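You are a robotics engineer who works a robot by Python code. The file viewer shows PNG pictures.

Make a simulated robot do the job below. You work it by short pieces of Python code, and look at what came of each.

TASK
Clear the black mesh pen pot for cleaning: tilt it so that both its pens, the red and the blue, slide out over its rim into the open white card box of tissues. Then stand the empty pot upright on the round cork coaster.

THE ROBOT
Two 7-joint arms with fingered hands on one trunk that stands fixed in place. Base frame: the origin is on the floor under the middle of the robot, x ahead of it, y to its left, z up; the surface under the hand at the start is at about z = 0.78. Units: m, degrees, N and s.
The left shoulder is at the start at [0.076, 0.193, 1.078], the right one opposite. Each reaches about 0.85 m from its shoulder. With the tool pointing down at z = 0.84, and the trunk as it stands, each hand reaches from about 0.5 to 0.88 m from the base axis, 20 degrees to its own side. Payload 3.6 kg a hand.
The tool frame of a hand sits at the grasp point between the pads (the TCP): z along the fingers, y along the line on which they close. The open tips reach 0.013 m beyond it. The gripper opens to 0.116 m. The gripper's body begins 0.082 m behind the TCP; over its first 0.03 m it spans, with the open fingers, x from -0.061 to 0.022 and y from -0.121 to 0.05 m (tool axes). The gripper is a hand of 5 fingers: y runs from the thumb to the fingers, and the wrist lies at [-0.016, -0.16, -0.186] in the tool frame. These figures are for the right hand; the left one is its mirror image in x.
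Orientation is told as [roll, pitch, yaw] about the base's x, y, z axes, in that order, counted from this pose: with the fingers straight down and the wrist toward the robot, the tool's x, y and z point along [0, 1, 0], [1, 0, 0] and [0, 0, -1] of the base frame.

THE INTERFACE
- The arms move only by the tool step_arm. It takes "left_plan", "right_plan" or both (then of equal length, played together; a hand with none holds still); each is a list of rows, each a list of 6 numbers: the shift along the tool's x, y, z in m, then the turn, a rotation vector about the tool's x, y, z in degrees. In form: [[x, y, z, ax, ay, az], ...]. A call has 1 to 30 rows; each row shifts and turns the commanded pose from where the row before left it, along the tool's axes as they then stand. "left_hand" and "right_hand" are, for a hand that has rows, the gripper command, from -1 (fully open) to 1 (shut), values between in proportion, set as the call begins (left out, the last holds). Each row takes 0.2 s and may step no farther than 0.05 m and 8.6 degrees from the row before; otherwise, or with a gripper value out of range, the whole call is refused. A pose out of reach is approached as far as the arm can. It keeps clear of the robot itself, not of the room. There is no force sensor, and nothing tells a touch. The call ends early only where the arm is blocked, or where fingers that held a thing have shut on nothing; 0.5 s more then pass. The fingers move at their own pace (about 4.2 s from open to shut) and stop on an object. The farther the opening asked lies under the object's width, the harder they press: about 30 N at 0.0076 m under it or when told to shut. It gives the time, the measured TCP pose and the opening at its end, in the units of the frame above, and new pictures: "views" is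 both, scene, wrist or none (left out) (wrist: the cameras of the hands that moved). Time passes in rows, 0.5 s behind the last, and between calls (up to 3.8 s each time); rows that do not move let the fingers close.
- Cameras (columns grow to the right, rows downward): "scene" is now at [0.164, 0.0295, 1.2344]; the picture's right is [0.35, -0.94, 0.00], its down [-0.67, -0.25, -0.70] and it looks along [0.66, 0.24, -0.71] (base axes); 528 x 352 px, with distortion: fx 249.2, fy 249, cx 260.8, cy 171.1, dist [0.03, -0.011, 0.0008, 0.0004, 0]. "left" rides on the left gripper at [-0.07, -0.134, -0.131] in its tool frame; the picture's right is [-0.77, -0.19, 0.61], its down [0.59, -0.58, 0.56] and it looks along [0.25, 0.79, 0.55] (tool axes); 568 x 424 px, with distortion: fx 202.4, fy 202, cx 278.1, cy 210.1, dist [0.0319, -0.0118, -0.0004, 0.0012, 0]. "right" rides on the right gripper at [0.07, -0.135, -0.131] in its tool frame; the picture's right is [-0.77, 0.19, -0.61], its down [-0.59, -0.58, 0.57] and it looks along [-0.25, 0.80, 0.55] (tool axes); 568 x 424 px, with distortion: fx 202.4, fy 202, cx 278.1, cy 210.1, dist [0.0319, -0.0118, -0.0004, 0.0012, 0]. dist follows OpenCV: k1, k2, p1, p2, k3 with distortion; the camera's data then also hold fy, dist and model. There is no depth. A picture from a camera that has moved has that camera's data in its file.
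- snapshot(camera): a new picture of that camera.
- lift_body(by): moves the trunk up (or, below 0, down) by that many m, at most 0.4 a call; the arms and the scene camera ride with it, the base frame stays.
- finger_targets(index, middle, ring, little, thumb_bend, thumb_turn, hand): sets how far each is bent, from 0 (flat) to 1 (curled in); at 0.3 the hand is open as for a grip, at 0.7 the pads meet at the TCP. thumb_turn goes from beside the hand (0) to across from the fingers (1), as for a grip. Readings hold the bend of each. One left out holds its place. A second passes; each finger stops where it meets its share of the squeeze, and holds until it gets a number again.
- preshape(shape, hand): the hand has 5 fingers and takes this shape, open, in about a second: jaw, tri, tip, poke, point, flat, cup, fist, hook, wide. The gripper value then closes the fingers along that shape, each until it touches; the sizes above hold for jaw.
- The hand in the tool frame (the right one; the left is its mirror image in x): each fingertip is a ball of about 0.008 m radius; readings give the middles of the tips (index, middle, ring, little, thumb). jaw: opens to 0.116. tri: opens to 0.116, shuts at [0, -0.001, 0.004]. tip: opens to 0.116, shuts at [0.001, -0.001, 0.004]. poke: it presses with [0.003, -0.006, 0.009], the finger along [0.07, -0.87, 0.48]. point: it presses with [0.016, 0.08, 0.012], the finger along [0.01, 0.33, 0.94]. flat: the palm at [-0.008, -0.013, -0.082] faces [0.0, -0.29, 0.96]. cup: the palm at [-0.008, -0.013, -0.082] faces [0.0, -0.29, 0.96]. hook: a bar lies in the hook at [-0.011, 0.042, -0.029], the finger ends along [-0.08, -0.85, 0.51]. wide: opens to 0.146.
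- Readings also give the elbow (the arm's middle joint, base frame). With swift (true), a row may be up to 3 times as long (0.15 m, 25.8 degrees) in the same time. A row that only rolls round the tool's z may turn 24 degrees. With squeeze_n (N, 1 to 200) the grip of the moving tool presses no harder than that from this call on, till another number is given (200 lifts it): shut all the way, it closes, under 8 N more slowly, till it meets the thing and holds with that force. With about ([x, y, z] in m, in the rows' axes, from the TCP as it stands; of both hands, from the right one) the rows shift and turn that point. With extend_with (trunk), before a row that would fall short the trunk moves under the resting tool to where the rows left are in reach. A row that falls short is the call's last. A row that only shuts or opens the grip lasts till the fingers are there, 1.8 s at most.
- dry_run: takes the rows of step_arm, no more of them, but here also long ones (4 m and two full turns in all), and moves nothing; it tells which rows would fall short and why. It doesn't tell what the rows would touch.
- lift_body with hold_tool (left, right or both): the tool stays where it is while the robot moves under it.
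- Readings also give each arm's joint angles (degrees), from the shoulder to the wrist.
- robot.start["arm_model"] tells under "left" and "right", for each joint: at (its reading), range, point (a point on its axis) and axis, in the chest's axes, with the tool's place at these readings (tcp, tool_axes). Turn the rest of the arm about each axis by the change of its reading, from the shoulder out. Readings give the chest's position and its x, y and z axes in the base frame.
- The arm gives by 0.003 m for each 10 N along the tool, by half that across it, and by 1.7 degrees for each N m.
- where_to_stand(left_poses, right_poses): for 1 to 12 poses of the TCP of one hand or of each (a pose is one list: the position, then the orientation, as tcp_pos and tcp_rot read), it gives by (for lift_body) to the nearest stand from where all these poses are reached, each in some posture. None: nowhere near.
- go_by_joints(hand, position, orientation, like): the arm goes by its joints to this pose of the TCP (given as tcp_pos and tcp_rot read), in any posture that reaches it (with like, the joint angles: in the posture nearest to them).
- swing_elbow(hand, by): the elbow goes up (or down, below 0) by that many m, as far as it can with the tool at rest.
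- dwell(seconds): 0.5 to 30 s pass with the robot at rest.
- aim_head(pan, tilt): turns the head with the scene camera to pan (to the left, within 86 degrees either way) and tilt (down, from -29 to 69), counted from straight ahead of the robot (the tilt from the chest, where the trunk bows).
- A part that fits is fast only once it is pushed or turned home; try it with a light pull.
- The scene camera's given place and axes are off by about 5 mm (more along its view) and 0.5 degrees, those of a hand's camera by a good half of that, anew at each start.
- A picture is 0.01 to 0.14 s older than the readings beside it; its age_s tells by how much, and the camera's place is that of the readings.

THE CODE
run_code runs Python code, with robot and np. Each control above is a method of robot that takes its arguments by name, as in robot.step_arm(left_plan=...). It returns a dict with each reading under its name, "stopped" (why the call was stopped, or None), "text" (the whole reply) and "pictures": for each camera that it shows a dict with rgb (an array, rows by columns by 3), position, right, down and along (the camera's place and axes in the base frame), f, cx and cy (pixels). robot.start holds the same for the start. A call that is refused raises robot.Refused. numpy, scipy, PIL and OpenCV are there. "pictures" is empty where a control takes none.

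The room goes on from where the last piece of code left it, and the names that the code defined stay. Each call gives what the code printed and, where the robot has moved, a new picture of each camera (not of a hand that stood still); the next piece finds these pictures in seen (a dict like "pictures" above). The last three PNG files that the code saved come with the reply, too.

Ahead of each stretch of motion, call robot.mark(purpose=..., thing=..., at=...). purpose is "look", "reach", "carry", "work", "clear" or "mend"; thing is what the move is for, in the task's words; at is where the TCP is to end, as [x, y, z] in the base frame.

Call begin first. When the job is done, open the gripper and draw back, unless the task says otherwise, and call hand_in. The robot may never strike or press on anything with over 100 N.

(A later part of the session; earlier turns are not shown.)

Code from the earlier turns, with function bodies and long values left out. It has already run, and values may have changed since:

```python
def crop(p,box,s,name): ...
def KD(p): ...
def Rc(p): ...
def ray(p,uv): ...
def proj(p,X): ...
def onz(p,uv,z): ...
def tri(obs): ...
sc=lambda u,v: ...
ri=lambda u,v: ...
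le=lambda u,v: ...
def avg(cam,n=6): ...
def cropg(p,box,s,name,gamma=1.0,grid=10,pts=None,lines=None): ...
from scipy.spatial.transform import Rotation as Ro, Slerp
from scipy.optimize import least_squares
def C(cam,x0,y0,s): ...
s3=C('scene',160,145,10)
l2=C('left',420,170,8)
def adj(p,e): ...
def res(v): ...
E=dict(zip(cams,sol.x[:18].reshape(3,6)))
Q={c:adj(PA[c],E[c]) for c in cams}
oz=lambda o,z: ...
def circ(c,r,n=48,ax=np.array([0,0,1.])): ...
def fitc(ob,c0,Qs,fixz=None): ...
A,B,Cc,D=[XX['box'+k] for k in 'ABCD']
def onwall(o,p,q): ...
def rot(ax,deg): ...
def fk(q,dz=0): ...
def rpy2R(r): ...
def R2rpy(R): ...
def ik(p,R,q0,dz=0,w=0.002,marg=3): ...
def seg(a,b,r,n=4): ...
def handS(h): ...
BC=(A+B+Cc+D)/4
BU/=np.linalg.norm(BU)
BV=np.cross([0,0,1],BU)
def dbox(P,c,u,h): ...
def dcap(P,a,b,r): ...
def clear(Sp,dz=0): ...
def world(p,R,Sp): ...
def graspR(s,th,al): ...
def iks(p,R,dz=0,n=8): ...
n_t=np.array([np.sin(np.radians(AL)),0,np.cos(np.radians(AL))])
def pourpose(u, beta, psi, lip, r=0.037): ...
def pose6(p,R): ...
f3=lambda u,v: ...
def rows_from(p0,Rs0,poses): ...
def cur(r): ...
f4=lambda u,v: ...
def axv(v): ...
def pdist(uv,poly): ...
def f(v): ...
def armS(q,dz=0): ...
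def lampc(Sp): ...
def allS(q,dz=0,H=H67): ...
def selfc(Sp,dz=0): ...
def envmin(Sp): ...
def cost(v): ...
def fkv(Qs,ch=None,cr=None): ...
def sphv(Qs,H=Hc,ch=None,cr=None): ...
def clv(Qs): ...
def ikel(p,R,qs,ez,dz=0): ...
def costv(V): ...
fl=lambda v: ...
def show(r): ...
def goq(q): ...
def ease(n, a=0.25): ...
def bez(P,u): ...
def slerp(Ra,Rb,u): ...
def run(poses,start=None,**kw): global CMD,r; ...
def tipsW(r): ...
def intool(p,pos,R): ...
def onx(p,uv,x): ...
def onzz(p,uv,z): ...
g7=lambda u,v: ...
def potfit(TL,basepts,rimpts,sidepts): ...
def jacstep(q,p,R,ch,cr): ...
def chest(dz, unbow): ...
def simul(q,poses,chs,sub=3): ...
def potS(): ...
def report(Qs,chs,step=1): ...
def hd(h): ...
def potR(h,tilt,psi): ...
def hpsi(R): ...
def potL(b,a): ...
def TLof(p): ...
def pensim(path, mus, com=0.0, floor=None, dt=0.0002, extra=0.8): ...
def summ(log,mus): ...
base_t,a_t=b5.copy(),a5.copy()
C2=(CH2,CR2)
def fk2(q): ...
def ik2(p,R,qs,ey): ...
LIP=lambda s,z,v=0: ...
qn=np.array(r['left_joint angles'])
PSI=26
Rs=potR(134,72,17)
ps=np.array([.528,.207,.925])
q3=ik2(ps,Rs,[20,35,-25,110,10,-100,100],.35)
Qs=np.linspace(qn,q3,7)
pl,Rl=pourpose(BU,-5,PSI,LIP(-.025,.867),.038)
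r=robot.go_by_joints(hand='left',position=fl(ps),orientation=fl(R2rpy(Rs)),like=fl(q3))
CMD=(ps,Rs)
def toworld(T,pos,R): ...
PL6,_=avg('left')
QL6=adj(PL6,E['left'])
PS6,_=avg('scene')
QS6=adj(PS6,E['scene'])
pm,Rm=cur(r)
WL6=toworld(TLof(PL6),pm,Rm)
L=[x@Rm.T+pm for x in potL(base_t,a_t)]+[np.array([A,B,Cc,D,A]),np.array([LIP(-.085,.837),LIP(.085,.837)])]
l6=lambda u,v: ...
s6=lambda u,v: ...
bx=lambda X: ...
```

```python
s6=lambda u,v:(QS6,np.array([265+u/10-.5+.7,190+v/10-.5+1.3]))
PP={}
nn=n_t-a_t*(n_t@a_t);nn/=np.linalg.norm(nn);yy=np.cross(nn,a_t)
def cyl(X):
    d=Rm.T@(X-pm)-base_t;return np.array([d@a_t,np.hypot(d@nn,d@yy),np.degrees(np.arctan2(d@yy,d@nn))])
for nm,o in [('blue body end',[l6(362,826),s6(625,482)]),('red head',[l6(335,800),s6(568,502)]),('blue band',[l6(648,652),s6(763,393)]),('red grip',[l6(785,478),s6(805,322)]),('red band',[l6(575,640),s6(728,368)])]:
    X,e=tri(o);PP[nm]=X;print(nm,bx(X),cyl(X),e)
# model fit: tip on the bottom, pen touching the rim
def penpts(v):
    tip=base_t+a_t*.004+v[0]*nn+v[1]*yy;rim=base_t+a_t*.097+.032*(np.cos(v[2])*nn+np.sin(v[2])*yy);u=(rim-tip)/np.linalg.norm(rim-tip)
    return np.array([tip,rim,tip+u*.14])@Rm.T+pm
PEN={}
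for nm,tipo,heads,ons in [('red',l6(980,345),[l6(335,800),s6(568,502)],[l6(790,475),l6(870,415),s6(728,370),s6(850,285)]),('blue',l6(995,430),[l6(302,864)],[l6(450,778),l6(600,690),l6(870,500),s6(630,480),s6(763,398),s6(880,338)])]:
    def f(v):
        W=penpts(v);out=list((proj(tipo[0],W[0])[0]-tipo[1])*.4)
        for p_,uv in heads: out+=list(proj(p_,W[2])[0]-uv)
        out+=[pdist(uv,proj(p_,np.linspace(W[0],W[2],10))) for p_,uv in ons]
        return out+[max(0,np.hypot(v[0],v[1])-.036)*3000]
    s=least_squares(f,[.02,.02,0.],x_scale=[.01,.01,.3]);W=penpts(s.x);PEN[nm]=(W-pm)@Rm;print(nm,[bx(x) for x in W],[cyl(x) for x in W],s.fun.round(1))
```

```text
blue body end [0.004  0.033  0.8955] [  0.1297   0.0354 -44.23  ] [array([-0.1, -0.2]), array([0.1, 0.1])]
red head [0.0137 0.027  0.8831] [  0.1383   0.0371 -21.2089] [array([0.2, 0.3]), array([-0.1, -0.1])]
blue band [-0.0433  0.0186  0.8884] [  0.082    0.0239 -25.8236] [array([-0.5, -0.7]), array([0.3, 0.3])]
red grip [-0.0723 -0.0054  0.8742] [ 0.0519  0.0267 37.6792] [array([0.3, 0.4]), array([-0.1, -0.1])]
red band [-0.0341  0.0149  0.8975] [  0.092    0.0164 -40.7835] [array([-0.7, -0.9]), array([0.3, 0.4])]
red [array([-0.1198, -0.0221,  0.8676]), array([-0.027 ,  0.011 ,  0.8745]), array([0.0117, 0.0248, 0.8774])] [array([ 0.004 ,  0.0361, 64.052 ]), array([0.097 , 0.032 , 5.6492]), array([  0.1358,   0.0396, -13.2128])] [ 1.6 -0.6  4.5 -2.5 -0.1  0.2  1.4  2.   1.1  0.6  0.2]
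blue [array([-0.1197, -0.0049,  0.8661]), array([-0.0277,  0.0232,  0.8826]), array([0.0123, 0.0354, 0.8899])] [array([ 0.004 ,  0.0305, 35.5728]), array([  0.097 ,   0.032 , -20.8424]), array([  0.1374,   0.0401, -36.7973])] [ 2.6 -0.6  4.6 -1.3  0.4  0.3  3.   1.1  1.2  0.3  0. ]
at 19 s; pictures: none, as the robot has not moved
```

```python
def PP_(k): return pourpose(hd(k[0]),k[1],k[2],LIP(k[3],k[4],k[5]),.038)   # heading, dip, psi, s, z, v
K0=np.array([155.4,-5,26,-.025,.867,0]);K1=np.array([146,13,8,-.018,.856,-.003])
poses=[PP_(K0+(K1-K0)*np.array([min(1,u*1.25),u,min(1,u*1.25),u,u,u])) for u in ease(9,.25)]
later=[PP_(k) for k in [(148,30,8,0,.851,-.003),(150,46,8,.012,.851,-.003),(150,48,8,-.03,.862,-.003),(150,46,8,-.08,.86,-.003)]]
qn=np.array(r['left_joint angles']);Qs=simul(qn,poses+later,[C2]*13);report(Qs,[C2]*13)
for nm in PEN:
    W=PEN[nm]@poses[-1][1].T+poses[-1][0];print(nm,[bx(x) for x in W],bx(W[2]+(W[2]-W[0])*.4))
d=robot.dry_run(left_plan=rows_from(*CMD,poses+later))['text'];print(d)
if d.startswith('every row') and Qs[:,5].min()>-112:
    robot.mark(purpose="work",thing="black mesh pen pot: tilt its pens into the tissue box",at=fl(later[1][0]))
    run(poses)
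```

```text
[0.505 0.199 0.904] tilt 86 [  23.   28.  -20.  115.    9. -107.  109.] el [0.18 0.32 1.  ] wr [0.39 0.17 1.12] {'box': 0.023, 'body': 0.059}
[0.503 0.199 0.904] tilt 87 [  22.   29.  -21.  117.    7. -105.  109.] el [0.17 0.33 1.  ] wr [0.38 0.16 1.11] {'box': 0.023}
[0.5   0.199 0.905] tilt 90 [  19.   30.  -23.  120.    3. -102.  110.] el [0.15 0.33 0.99] wr [0.36 0.16 1.1 ] {'box': 0.024}
[0.497 0.2   0.905] tilt 93 [ 16.  32. -25. 122.  -0. -98. 110.] el [0.14 0.34 0.99] wr [0.34 0.16 1.09] {'box': 0.023}
[0.494 0.2   0.906] tilt 95 [ 14.  33. -27. 124.  -5. -94. 111.] el [0.12 0.35 0.99] wr [0.33 0.16 1.08] {'box': 0.021}
[0.49  0.201 0.906] tilt 98 [ 11.  34. -28. 126.  -9. -89. 113.] el [0.11 0.35 0.99] wr [0.31 0.16 1.07] {'box': 0.02}
[0.487 0.203 0.906] tilt 101 [  8.  35. -29. 126. -12. -85. 115.] el [0.09 0.36 0.99] wr [0.3  0.17 1.06] {'box': 0.019}
[0.486 0.204 0.906] tilt 102 [  7.  36. -29. 127. -13. -83. 116.] el [0.09 0.36 0.99] wr [0.29 0.17 1.06] {'box': 0.018}
[0.485 0.205 0.906] tilt 103 [  6.  36. -29. 127. -14. -82. 117.] el [0.08 0.36 0.99] wr [0.29 0.17 1.05] {'box': 0.017}
[0.455 0.222 0.909] tilt 120 [-10.  36. -26. 129. -28. -61. 134.] el [-0.    0.37  0.99] wr [0.23 0.2  1.01] {'box': 0.013}
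[0.43  0.236 0.912] tilt 136 [-22.  29. -20. 124. -51. -39. 156.] el [-0.07  0.33  0.99] wr [0.19 0.22 0.96] {'box': 0.013}
[0.467 0.219 0.923] tilt 138 [-15.  27. -21. 121. -49. -41. 154.] el [-0.04  0.32  0.98] wr [0.22 0.2  0.96] {'box': 0.024, 'body': 0.059}
[0.514 0.197 0.921] tilt 136 [ -5.  25. -24. 115. -44. -46. 148.] el [0.02 0.31 0.96] wr [0.27 0.18 0.97] {'box': 0.022, 'body': 0.055}
red [array([-0.1102, -0.018 ,  0.8948]), array([-0.0184, -0.0016,  0.8623]), array([0.0199, 0.0052, 0.8488])] [0.072  0.0146 0.8304]
blue [array([-0.1092, -0.0022,  0.8881]), array([-0.0152,  0.0122,  0.8662]), array([0.0257, 0.0184, 0.8566])] [0.0796 0.0267 0.8441]
every row is in reach
left fingertips at the last pose, as now bent (base frame): [[0.547, 0.227, 0.924], [0.541, 0.227, 0.907], [0.531, 0.231, 0.891], [0.526, 0.266, 0.878], [0.483, 0.148, 0.927]]
{'stopped': None, 'time': 21.3, 'left_tcp_pos': [0.4853, 0.2048, 0.9067], 'left_tcp_rot': [-41.9, 7.8, 53.6], 'left_finger_gap': 0.0873, 'left_bend': [0.45, 0.47, 0.48, 0.3, 0.38, 0.97], 'left_joint angles': [6.5, 36.3, -29.1, 127.0, -13.3, -82.2, 117.3], 'left_elbow': [0.0843, 0.3634, 0.9956], 'chest position': [0.0163, -0.0003, 1.2528]}
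err [0.0004 0.0003 0.0006] [-0.1368  0.0399  0.0325]
at 21 s; pictures: scene, left
```

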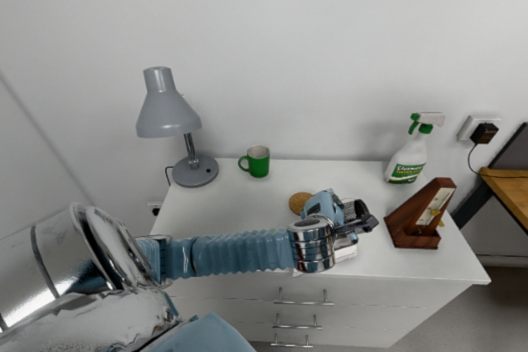

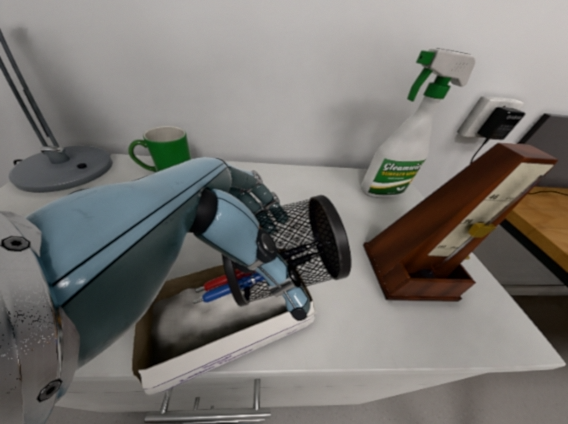

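```python
def lookL(name='a.png',box=(120,170,370,400),s=5,g=.55,ov=True):
    global WL,pm,Rm
    P_,_=avg('left',4);pm,Rm=cur(r);WL=toworld(TLof(P_),pm,Rm)
    L=[x@Rm.T+pm for x in potL(base_t,a_t)]+[np.linspace(a_,b_,8) for a_,b_ in [(A,B),(B,Cc),(Cc,D),(D,A)]]
    cropg(WL,box,s,name,g,lines=L if ov else None)
lookL()
L=[np.array([base_t+a_t*h+.032*(np.cos(np.radians(ps_))*nn+np.sin(np.radians(ps_))*yy) for h in (.004,.144)])@Rm.T+pm for ps_ in (-20,0,20,40)]
cropg(WL,(180,190,360,330),7,'b.png',.55,lines=L)
```

```text
at 21 s; pictures: a.png, b.png
```

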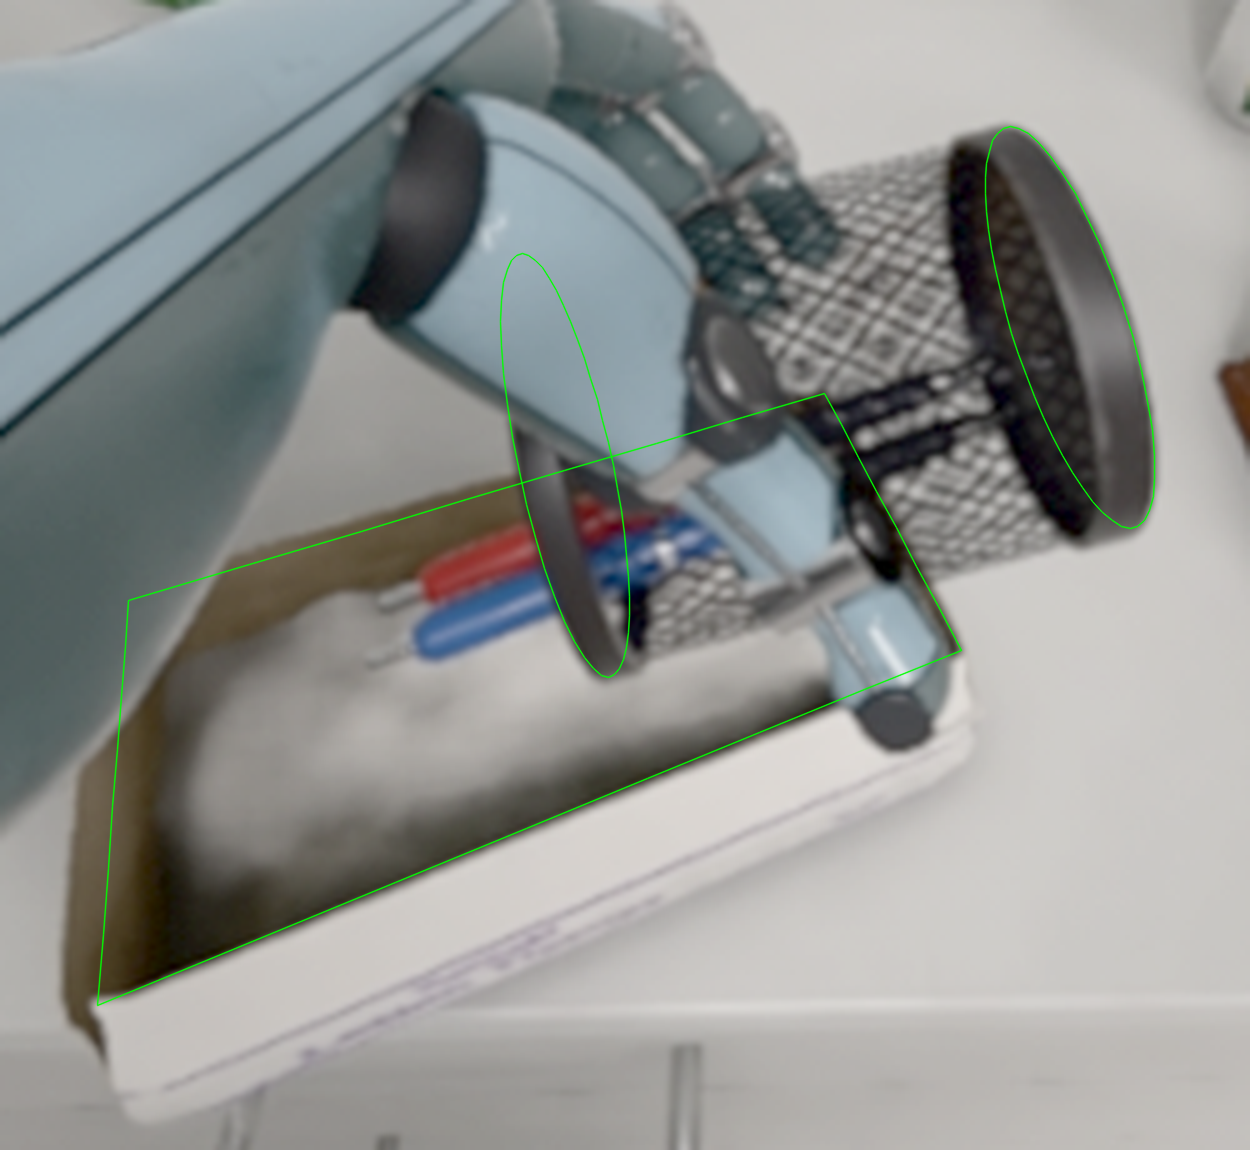

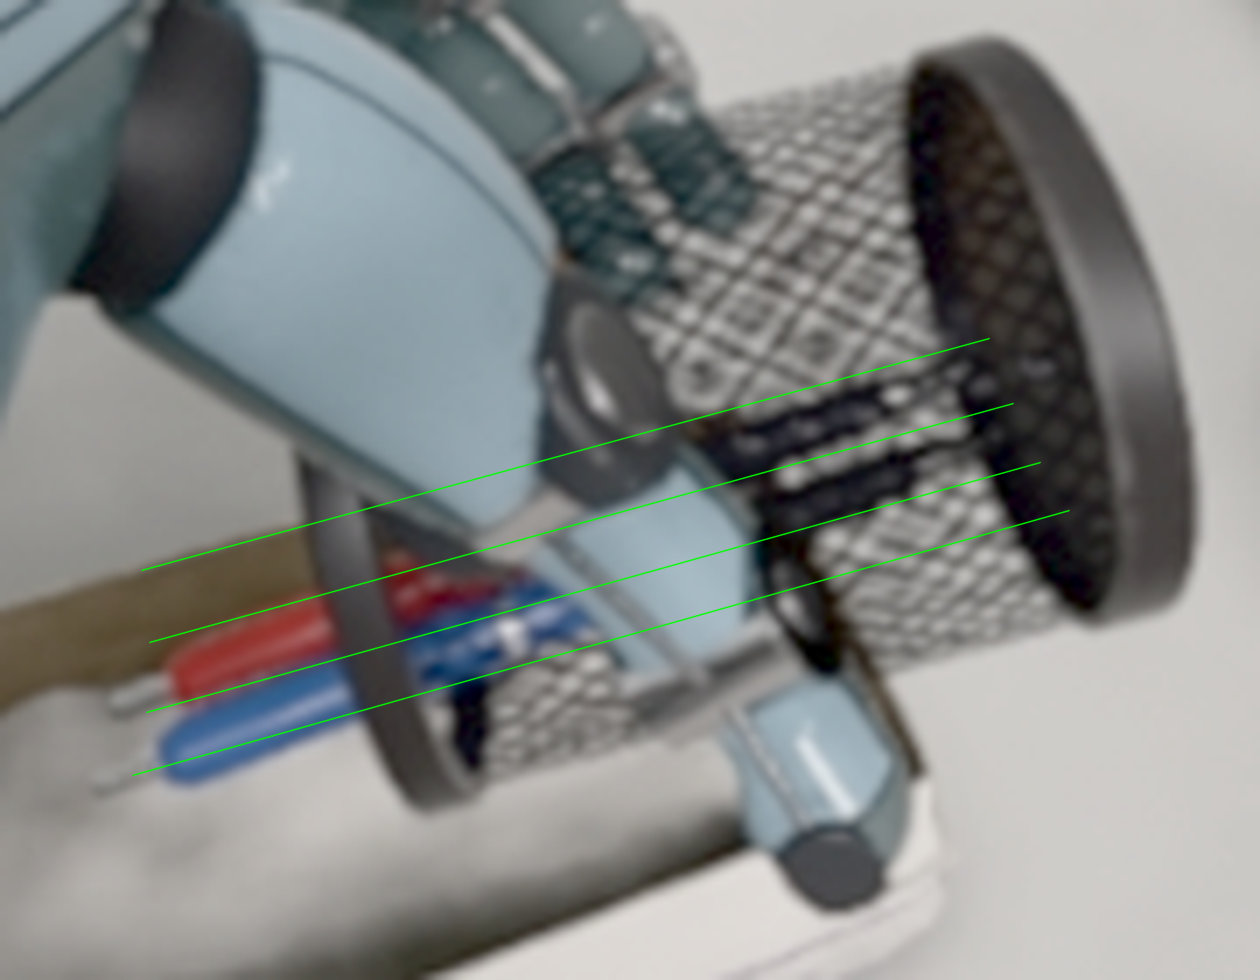

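```python
K2=np.array([151,36,8,.005,.852,-.003])
poses=[PP_(K1+(K2-K1)*np.array([min(1,u*2),u,u,u,min(1,u*2),u])) for u in ease(11,.15)]
robot.mark(purpose="work",thing="black mesh pen pot: tilt its pens into the tissue box",at=fl(poses[-1][0]))
run(poses);lookL(box=(60,170,370,424),s=4,ov=False)
```

```text
{'stopped': None, 'time': 23.7, 'left_tcp_pos': [0.4463, 0.2266, 0.9117], 'left_tcp_rot': [-64.7, 6.2, 55.5], 'left_finger_gap': 0.0873, 'left_bend': [0.45, 0.47, 0.48, 0.3, 0.38, 0.97], 'left_joint angles': [-13.3, 34.9, -25.9, 127.8, -37.2, -56.5, 142.6], 'left_elbow': [-0.0263, 0.3601, 0.994], 'chest position': [0.0164, -0.0002, 1.2524]}
err [ 0.0003 -0.001  -0.0001] [ 0.0744  0.2713 -0.2928]
at 24 s; pictures: scene, left, a.png
```

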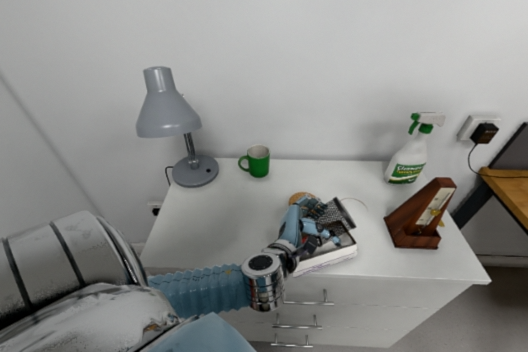

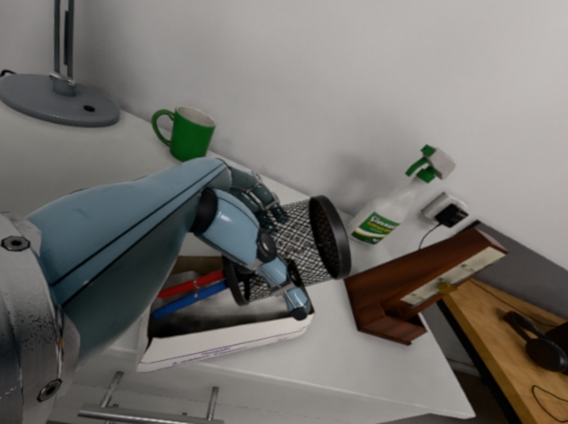

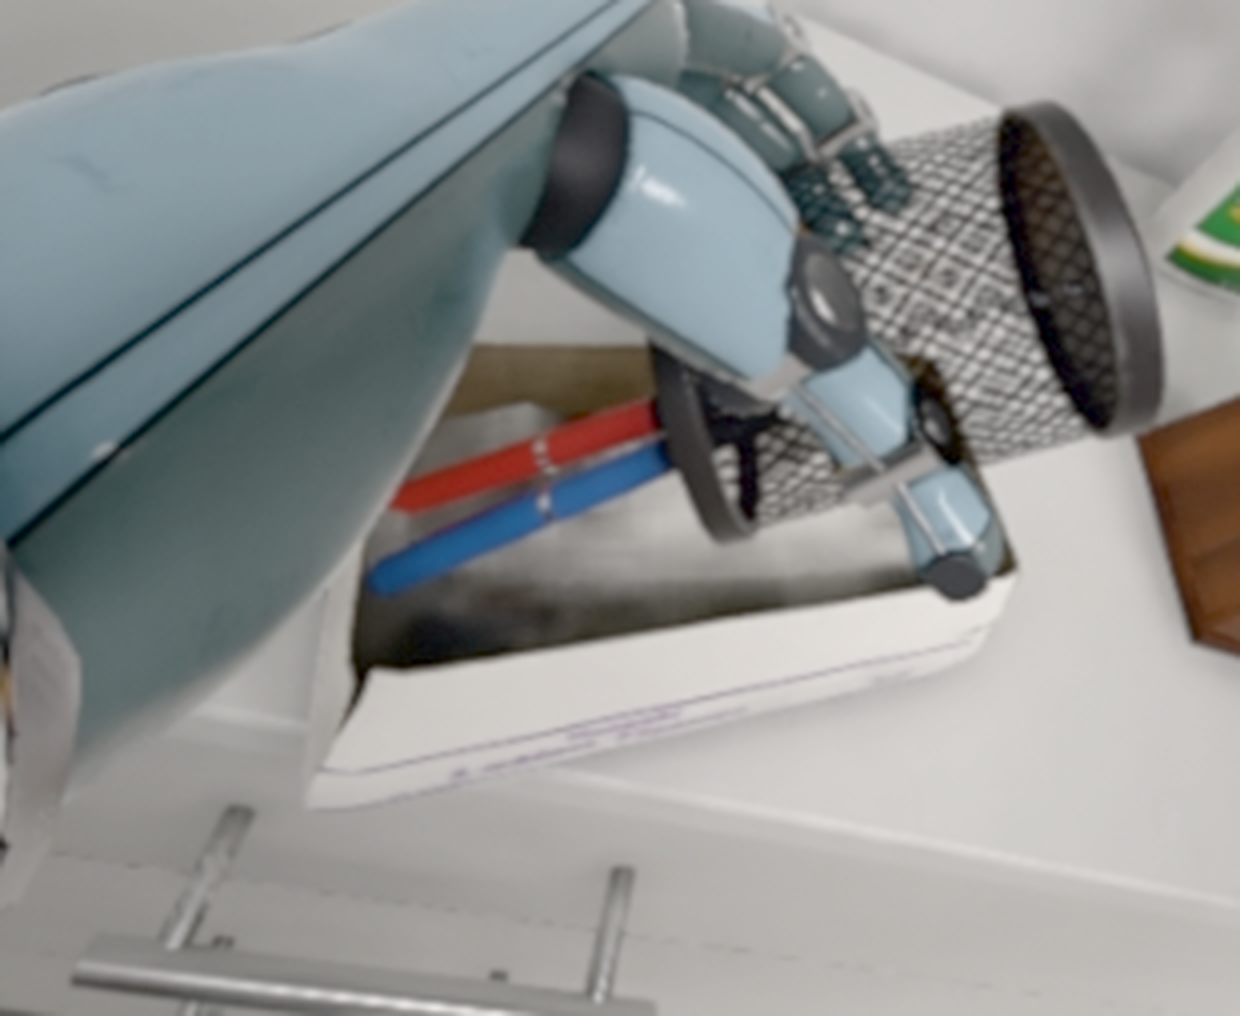

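```python
K3=np.array([151,38,8,-.076,.854,-.002])
poses=[PP_(K2+(K3-K2)*u+np.array([0,0,0,0,.006*np.sin(np.pi*u),0])) for u in ease(9,.2)]
robot.mark(purpose="work",thing="black mesh pen pot: let its pens slide off the rim into the tissue box",at=fl(poses[-1][0]))
run(poses);lookL(box=(60,170,370,424),s=4,ov=False)
PS7,_=avg('scene');cropg(PS7,(265,180,395,290),9,'b.png',.7)
```

```text
{'stopped': None, 'time': 25.7, 'left_tcp_pos': [0.5168, 0.1936, 0.9139], 'left_tcp_rot': [-66.7, 6.0, 55.5], 'left_finger_gap': 0.0873, 'left_bend': [0.45, 0.47, 0.48, 0.3, 0.38, 0.97], 'left_joint angles': [-0.5, 28.3, -27.7, 117.5, -36.0, -57.8, 140.7], 'left_elbow': [0.0425, 0.3282, 0.9686], 'chest position': [0.0164, -0.0003, 1.2526]}
err [-0.0006 -0.0004 -0.0003] [ 0.0876  0.2653 -0.0823]
at 26 s; pictures: scene, left, a.png, b.png
```

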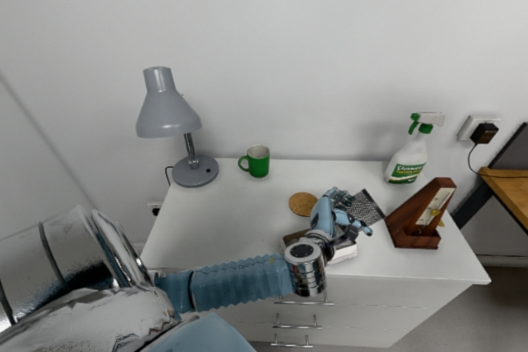

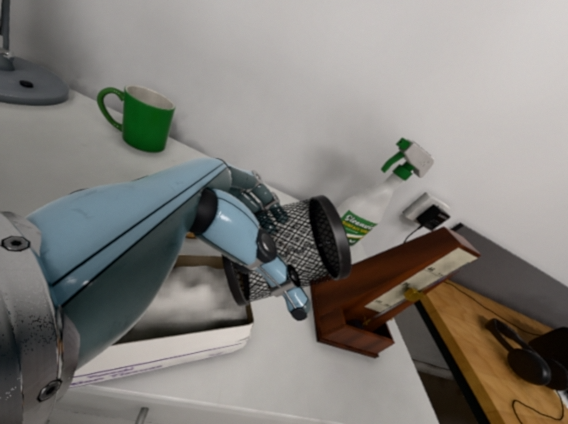

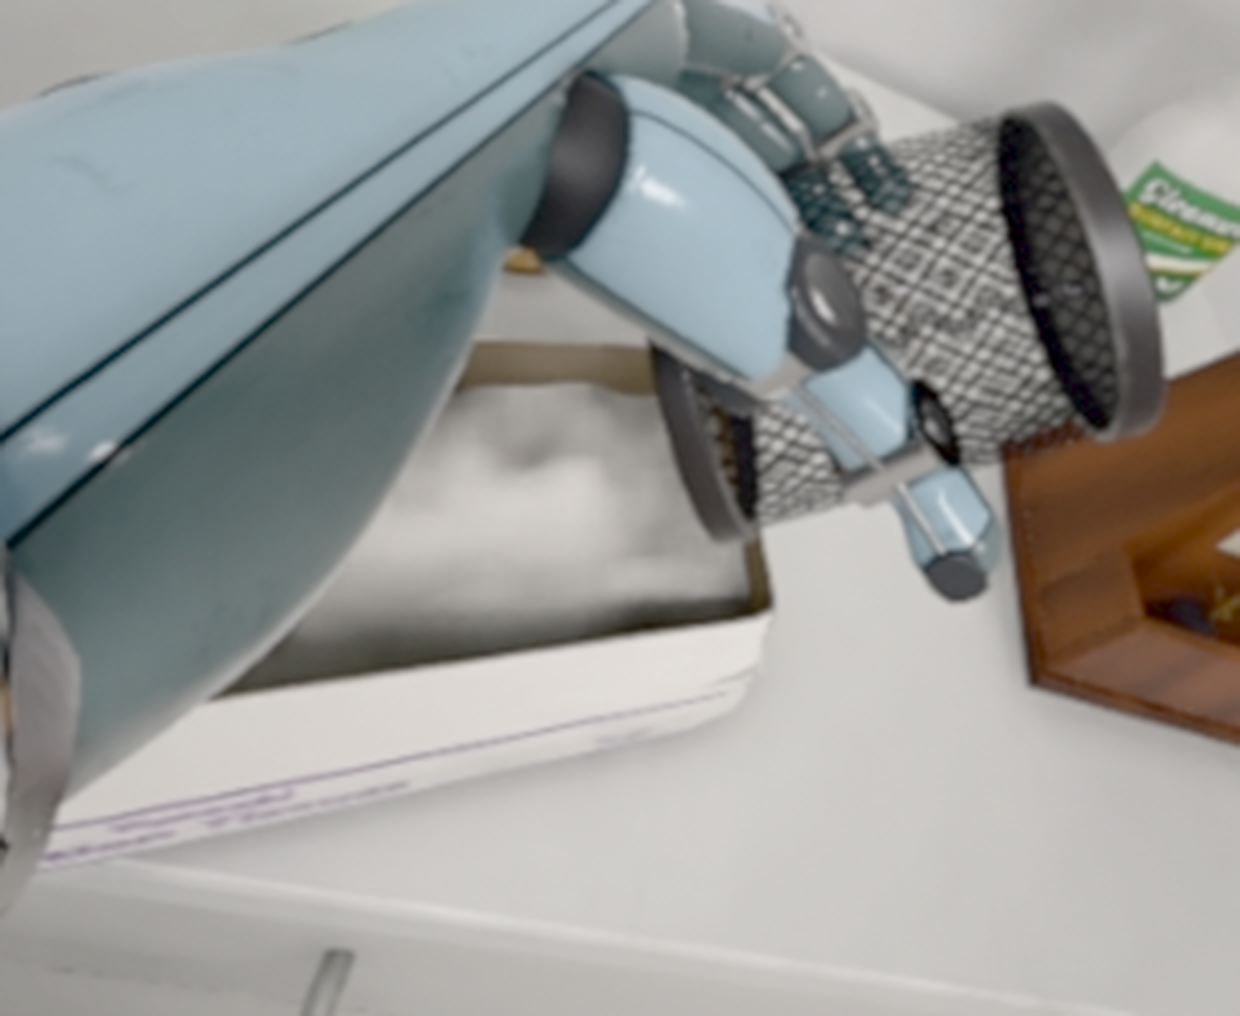

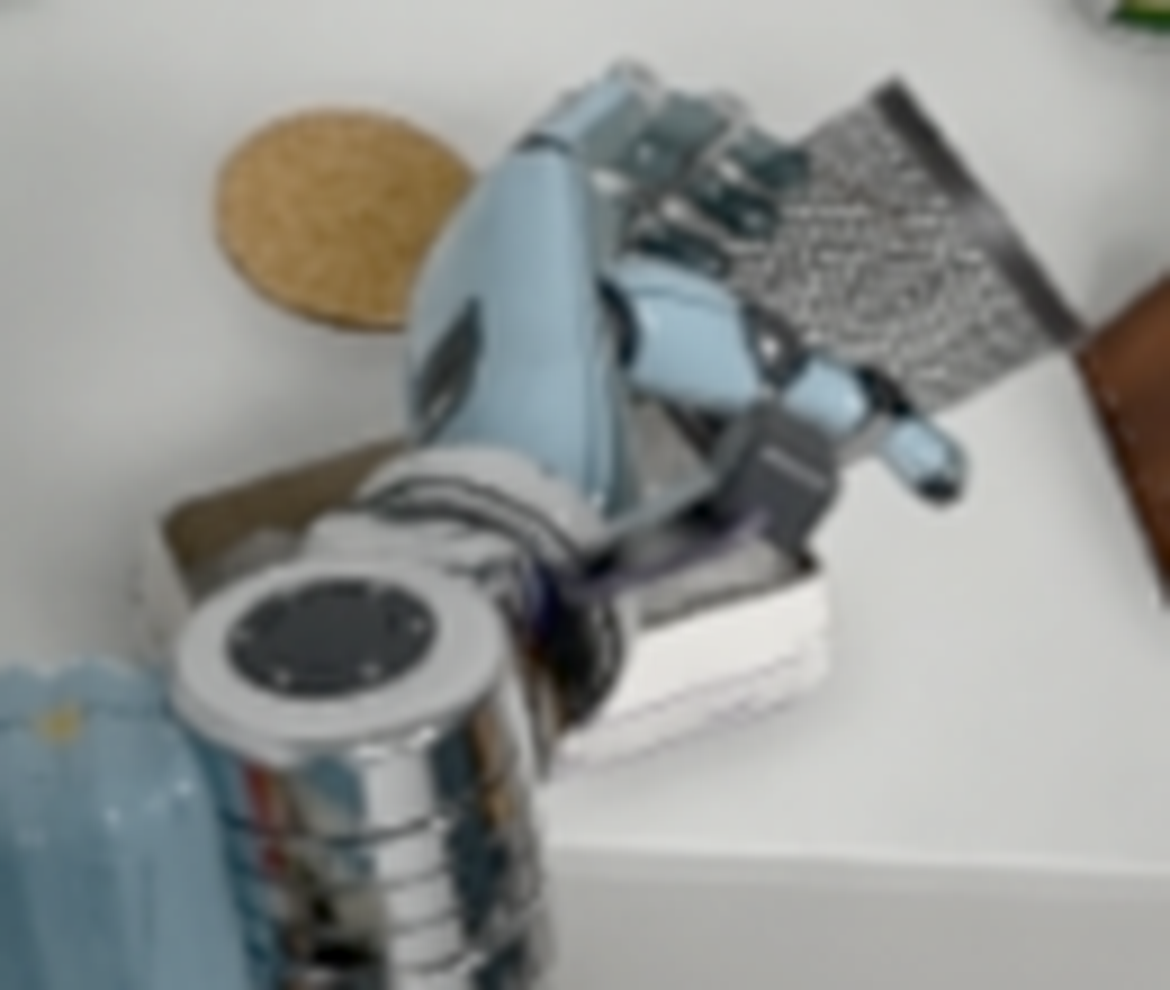

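```python
lookL(box=(0,0,568,424),s=2,g=.5,ov=False)
PR7,_=avg('right');cropg(PR7,(0,200,300,424),4,'b.png',.7)
COT=np.array([.5415,.358,.7845])
RP=potR(42,0,0);PPL=COT-RP@base_t;print(PPL,R2rpy(RP),RP@a_t)
p0,Ra=CMD;print(np.degrees(Ro.from_matrix(Ra.T@RP).magnitude()))
N=26
ur=np.r_[ease(21,.15),np.ones(N-21)]
ctrl=[p0,p0+[-.005,.01,.05],PPL+[0,-.03,.12],PPL+[0,0,.10],PPL]
poses=[(bez(ctrl,u),slerp(Ra,RP,w_)) for u,w_ in zip(ease(N,.2),ur)]
rows=np.array(rows_from(p0,Ra,poses));print(np.linalg.norm(rows[:,3:],axis=1).max(),np.linalg.norm(rows[:,:3],axis=1).round(3))
qn=np.array(r['left_joint angles']);Qs=simul(qn,poses,[C2]*N);report(Qs,[C2]*N)
print(robot.dry_run(left_plan=rows.tolist())['text'])
```

```text
[0.5393 0.356  0.8381] [ 61.3557   0.6225 -47.9853] [0. 0. 1.]
153.5179052378633
8.597002693320366 [0.001 0.003 0.005 0.006 0.008 0.01  0.011 0.012 0.012 0.012 0.012 0.012 0.012 0.012 0.011 0.011 0.011 0.011 0.012 0.013 0.014 0.013 0.011 0.009 0.005 0.002]
[0.517 0.194 0.915] tilt 127 [ -0.  29. -28. 118. -36. -58. 140.] el [0.04 0.33 0.97] wr [0.28 0.17 0.99] {'box': 0.017}
[0.517 0.195 0.918] tilt 125 [  0.  30. -29. 118. -37. -58. 138.] el [0.05 0.34 0.97] wr [0.28 0.17 0.99] {'box': 0.02}
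[0.517 0.197 0.922] tilt 121 [  1.  33. -30. 119. -37. -59. 134.] el [0.05 0.35 0.98] wr [0.28 0.18 0.99] {'box': 0.025}
[0.517 0.2   0.927] tilt 115 [  2.  37. -32. 120. -37. -59. 129.] el [0.06 0.37 0.99] wr [0.28 0.18 1.  ] {'box': 0.032}
[0.517 0.206 0.933] tilt 109 [  3.  41. -33. 121. -37. -59. 124.] el [0.06 0.38 1.  ] wr [0.28 0.19 1.  ] {'box': 0.041}
[0.518 0.215 0.939] tilt 103 [  4.  45. -34. 121. -36. -58. 119.] el [0.07 0.4  1.02] wr [0.28 0.21 1.01] {'box': 0.05}
[0.52  0.225 0.943] tilt 96 [  5.  50. -35. 122. -35. -57. 114.] el [0.07 0.42 1.04] wr [0.28 0.22 1.01] {'box': 0.059}
[0.521 0.237 0.946] tilt 89 [  6.  54. -36. 122. -35. -55. 110.] el [0.08 0.43 1.05] wr [0.29 0.24 1.02] {}
[0.523 0.249 0.948] tilt 81 [  7.  58. -37. 122. -35. -53. 106.] el [0.08 0.45 1.07] wr [0.29 0.25 1.02] {}
[0.525 0.261 0.949] tilt 74 [  8.  62. -38. 121. -35. -51. 102.] el [0.09 0.46 1.09] wr [0.29 0.27 1.02] {'box': 0.057}
[0.527 0.273 0.948] tilt 66 [  9.  66. -40. 120. -36. -48.  99.] el [0.09 0.47 1.11] wr [0.29 0.28 1.02] {'box': 0.052}
[0.529 0.285 0.947] tilt 58 [ 11.  69. -42. 119. -37. -45.  95.] el [0.09 0.48 1.13] wr [0.3  0.3  1.03] {'box': 0.053, 'lamp': 0.048}
[0.531 0.297 0.944] tilt 51 [ 12.  72. -43. 117. -38. -43.  91.] el [0.1  0.48 1.14] wr [0.3  0.31 1.03] {'box': 0.055, 'lamp': 0.035}
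[0.533 0.307 0.941] tilt 43 [ 13.  74. -45. 116. -40. -40.  87.] el [0.1  0.48 1.15] wr [0.3  0.32 1.03] {'box': 0.059, 'lamp': 0.025}
[0.534 0.317 0.936] tilt 35 [ 15.  76. -48. 114. -41. -38.  82.] el [0.1  0.49 1.16] wr [0.31 0.33 1.03] {'lamp': 0.017}
[0.536 0.326 0.93 ] tilt 27 [ 16.  77. -50. 113. -43. -35.  78.] el [0.11 0.49 1.17] wr [0.31 0.34 1.02] {'lamp': 0.01}
[0.537 0.334 0.922] tilt 19 [ 18.  78. -52. 111. -45. -33.  72.] el [0.11 0.49 1.17] wr [0.31 0.35 1.02] {'lamp': 0.005}
[0.538 0.341 0.914] tilt 11 [ 20.  78. -55. 109. -46. -32.  67.] el [0.11 0.49 1.18] wr [0.31 0.36 1.01] {'lamp': 0.001}
[0.538 0.346 0.904] tilt 5 [ 21.  78. -57. 107. -48. -31.  62.] el [0.12 0.49 1.17] wr [0.32 0.36 1.01] {'lamp': 0.0}
[0.539 0.35  0.892] tilt 1 [ 21.  77. -59. 105. -50. -30.  60.] el [0.12 0.49 1.17] wr [0.32 0.36 1.  ] {'table': 0.057, 'box': 0.056, 'lamp': 0.003}
[0.539 0.353 0.878] tilt 1 [ 21.  75. -59. 103. -53. -29.  61.] el [0.12 0.48 1.16] wr [0.32 0.37 0.98] {'table': 0.045, 'box': 0.05, 'lamp': 0.011}
[0.539 0.355 0.865] tilt 1 [ 20.  73. -58. 100. -56. -28.  63.] el [0.12 0.48 1.15] wr [0.32 0.37 0.97] {'table': 0.032, 'box': 0.044, 'lamp': 0.019}
[0.539 0.356 0.854] tilt 1 [ 19.  71. -58.  98. -59. -28.  64.] el [0.12 0.48 1.14] wr [0.32 0.37 0.96] {'table': 0.02, 'box': 0.041, 'lamp': 0.024}
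[0.539 0.356 0.845] tilt 1 [ 19.  70. -58.  96. -61. -28.  66.] el [0.12 0.47 1.13] wr [0.32 0.37 0.95] {'table': 0.012, 'box': 0.038, 'lamp': 0.028}
[0.539 0.356 0.84 ] tilt 1 [ 19.  69. -58.  95. -63. -27.  67.] el [0.12 0.47 1.13] wr [0.32 0.37 0.95] {'table': 0.006, 'box': 0.033, 'lamp': 0.031}
[0.539 0.356 0.838] tilt 1 [ 18.  69. -58.  95. -63. -27.  67.] el [0.12 0.47 1.13] wr [0.32 0.37 0.94] {'table': 0.005, 'box': 0.032, 'lamp': 0.032}
every row is in reach
left fingertips at the last pose, as now bent (base frame): [[0.569, 0.325, 0.826], [0.575, 0.333, 0.842], [0.577, 0.336, 0.862], [0.587, 0.309, 0.885], [0.502, 0.402, 0.835]]
at 26 s; pictures: scene, a.png, b.png
```

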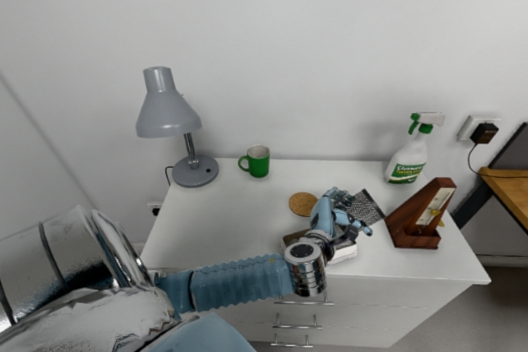

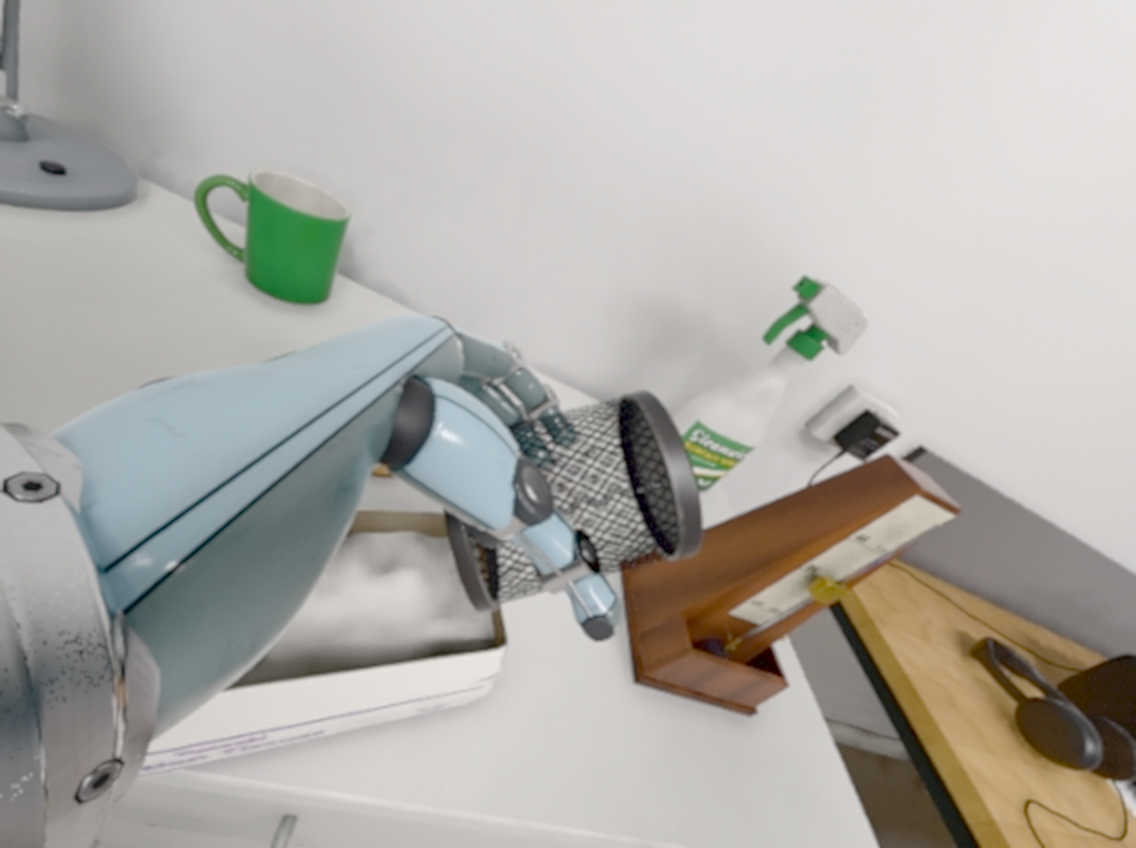

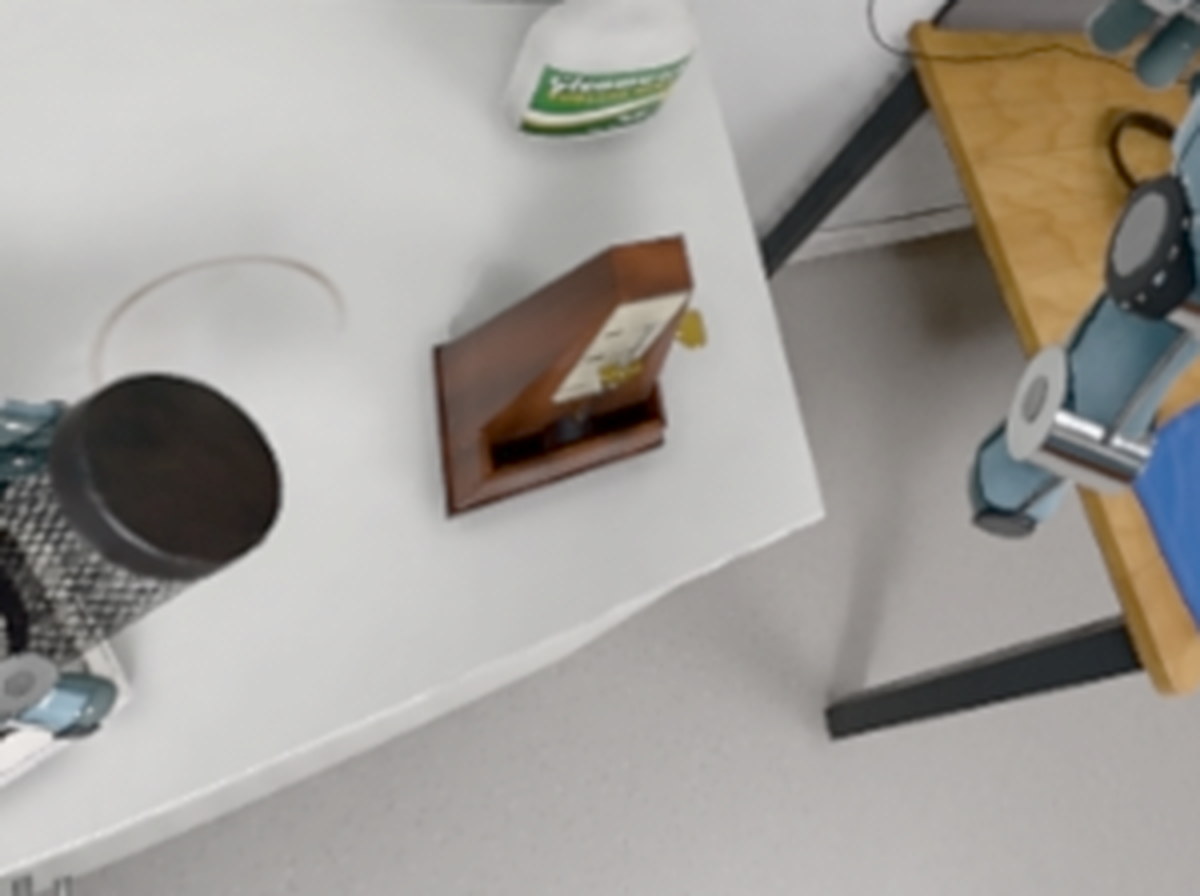

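```python
for ey,hgt in [(.36,.06),(.40,.06)]:
    q4=ik2(PPL+[0,0,hgt],RP,[-5,35,0,105,-10,-10,10],ey)
    Qs=np.linspace(qn,q4,13);report(Qs,[C2]*13)
    poses=[(PPL+[0,0,h],RP) for h in (hgt/2,0)]+[(PPL-hd(42)*.06+[0,0,.06],RP),(PPL-hd(42)*.1+[0,0,.13],RP)]
    report(simul(q4,poses,[C2]*4,8),[C2]*4);print()
```

```text
[0.517 0.195 0.914] tilt 128 [ -0.  28. -28. 118. -36. -58. 141.] el [0.04 0.33 0.97] wr [0.28 0.17 0.99] {'box': 0.015}
[0.517 0.199 0.89 ] tilt 116 [ -1.  29. -25. 116. -29. -55. 122.] el [0.04 0.33 0.97] wr [0.29 0.18 0.99] {'table': 0.053, 'box': -0.005}
[0.514 0.204 0.871] tilt 104 [ -1.  29. -22. 115. -22. -53. 103.] el [0.04 0.33 0.97] wr [0.3  0.2  0.99] {'table': 0.039, 'box': -0.019}
[0.511 0.212 0.856] tilt 93 [ -1.  29. -19. 114. -15. -51.  84.] el [0.04 0.34 0.97] wr [0.3  0.22 0.99] {'table': 0.031, 'box': -0.02}
[0.507 0.221 0.845] tilt 83 [ -2.  29. -16. 113.  -8. -48.  65.] el [0.04 0.34 0.97] wr [0.31 0.23 0.99] {'table': 0.016, 'box': -0.029}
[0.505 0.231 0.838] tilt 73 [ -2.  30. -14. 112.  -1. -46.  46.] el [0.04 0.34 0.97] wr [0.31 0.25 0.99] {'table': 0.002, 'box': -0.025}
[0.505 0.244 0.835] tilt 63 [ -2.  30. -11. 111.   7. -43.  27.] el [0.04 0.34 0.98] wr [0.32 0.27 0.99] {'table': -0.006, 'box': -0.027}
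[0.507 0.258 0.836] tilt 54 [ -3.  30.  -8. 110.  14. -41.   9.] el [0.04 0.35 0.98] wr [0.32 0.28 0.99] {'table': -0.009, 'box': -0.031}
[0.511 0.274 0.841] tilt 44 [ -3.  31.  -5. 109.  21. -38. -10.] el [0.03 0.35 0.98] wr [0.32 0.3  0.99] {'table': -0.006, 'box': -0.025}
[0.517 0.292 0.85 ] tilt 34 [ -3.  31.  -2. 108.  28. -36. -29.] el [0.03 0.35 0.98] wr [0.32 0.32 1.  ] {'table': 0.003, 'box': -0.012}
[0.524 0.312 0.862] tilt 23 [ -3.  31.   1. 106.  35. -34. -48.] el [0.03 0.35 0.98] wr [0.32 0.33 1.  ] {'table': 0.017, 'box': 0.015}
[0.532 0.333 0.878] tilt 12 [ -4.  31.   3. 105.  42. -31. -67.] el [0.03 0.36 0.98] wr [0.32 0.35 1.  ] {'table': 0.038, 'box': 0.044}
[0.539 0.356 0.898] tilt 1 [ -4.  32.   6. 104.  49. -29. -86.] el [0.03 0.36 0.99] wr [0.32 0.37 1.  ] {}
[0.539 0.356 0.868] tilt 1 [ -4.  32.   3.  99.  53. -23. -90.] el [0.03 0.36 0.99] wr [0.32 0.37 0.97] {'table': 0.035, 'box': 0.046}
[0.539 0.356 0.838] tilt 1 [ -4.  34.  -2.  94.  58. -16. -94.] el [0.03 0.37 0.99] wr [0.32 0.37 0.94] {'table': 0.005, 'box': 0.032}
[0.495 0.316 0.898] tilt 1 [-11.  24.   7. 115.  41. -32. -84.] el [-0.01  0.32  0.97] wr [0.27 0.33 1.  ] {'box': 0.024, 'body': 0.054}
[0.465 0.289 0.968] tilt 1 [-13.  20.  11. 132.  34. -47. -76.] el [-0.03  0.3   0.96] wr [0.24 0.3  1.07] {'body': 0.049}

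[0.517 0.195 0.914] tilt 128 [ -0.  28. -28. 118. -36. -58. 141.] el [0.04 0.33 0.97] wr [0.28 0.17 0.99] {'box': 0.015}
[0.516 0.197 0.891] tilt 116 [ -1.  29. -26. 116. -30. -55. 123.] el [0.04 0.34 0.97] wr [0.29 0.18 0.99] {'table': 0.054, 'box': -0.004}
[0.513 0.202 0.872] tilt 105 [ -1.  31. -23. 115. -23. -52. 106.] el [0.04 0.34 0.97] wr [0.29 0.2  0.98] {'table': 0.04, 'box': -0.018}
[0.51  0.21  0.857] tilt 94 [ -1.  32. -21. 114. -17. -49.  89.] el [0.04 0.35 0.98] wr [0.3  0.22 0.98] {'table': 0.032, 'box': -0.019}
[0.506 0.219 0.846] tilt 83 [ -2.  33. -19. 113. -11. -46.  71.] el [0.04 0.35 0.98] wr [0.3  0.23 0.98] {'table': 0.018, 'box': -0.03}
[0.504 0.231 0.839] tilt 73 [ -2.  34. -17. 112.  -4. -43.  54.] el [0.04 0.36 0.99] wr [0.31 0.25 0.98] {'table': 0.004, 'box': -0.025}
[0.504 0.244 0.836] tilt 64 [ -2.  35. -15. 111.   2. -39.  37.] el [0.04 0.37 0.99] wr [0.31 0.27 0.98] {'table': -0.005, 'box': -0.027}
[0.506 0.259 0.837] tilt 54 [ -3.  36. -13. 110.   9. -36.  19.] el [0.04 0.37 0.99] wr [0.31 0.28 0.99] {'table': -0.008, 'box': -0.032}
[0.51  0.276 0.841] tilt 44 [ -3.  37. -11. 109.  15. -33.   2.] el [0.03 0.38 1.  ] wr [0.31 0.3  0.99] {'table': -0.006, 'box': -0.025}
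[0.515 0.294 0.85 ] tilt 34 [ -3.  38.  -9. 108.  21. -30. -16.] el [0.03 0.38 1.  ] wr [0.32 0.32 0.99] {'table': 0.003, 'box': -0.01}
[0.523 0.313 0.862] tilt 23 [ -4.  39.  -7. 106.  28. -27. -33.] el [0.03 0.39 1.01] wr [0.32 0.34 0.99] {'table': 0.017, 'box': 0.016}
[0.531 0.334 0.878] tilt 12 [ -4.  41.  -4. 105.  34. -24. -50.] el [0.03 0.39 1.01] wr [0.32 0.35 1.  ] {'table': 0.038, 'box': 0.045}
[0.539 0.356 0.898] tilt 1 [ -4.  42.  -2. 104.  40. -21. -68.] el [0.03 0.4  1.02] wr [0.32 0.37 1.  ] {}
[0.539 0.356 0.868] tilt 1 [ -4.  41.  -6.  99.  41. -16. -70.] el [0.03 0.4  1.01] wr [0.32 0.37 0.97] {'table': 0.035, 'box': 0.046}
[0.539 0.356 0.838] tilt 1 [ -3.  41. -10.  94.  42. -10. -71.] el [0.04 0.4  1.01] wr [0.32 0.37 0.94] {'table': 0.005, 'box': 0.032}
[0.495 0.316 0.898] tilt 1 [-12.  33.   1. 115.  33. -26. -68.] el [-0.01  0.36  0.99] wr [0.27 0.33 1.  ] {'box': 0.024}
[0.465 0.289 0.968] tilt 1 [-14.  30.   5. 132.  28. -41. -63.] el [-0.03  0.35  0.99] wr [0.24 0.3  1.07] {}
at 26 s; pictures: none, as the robot has not moved
```

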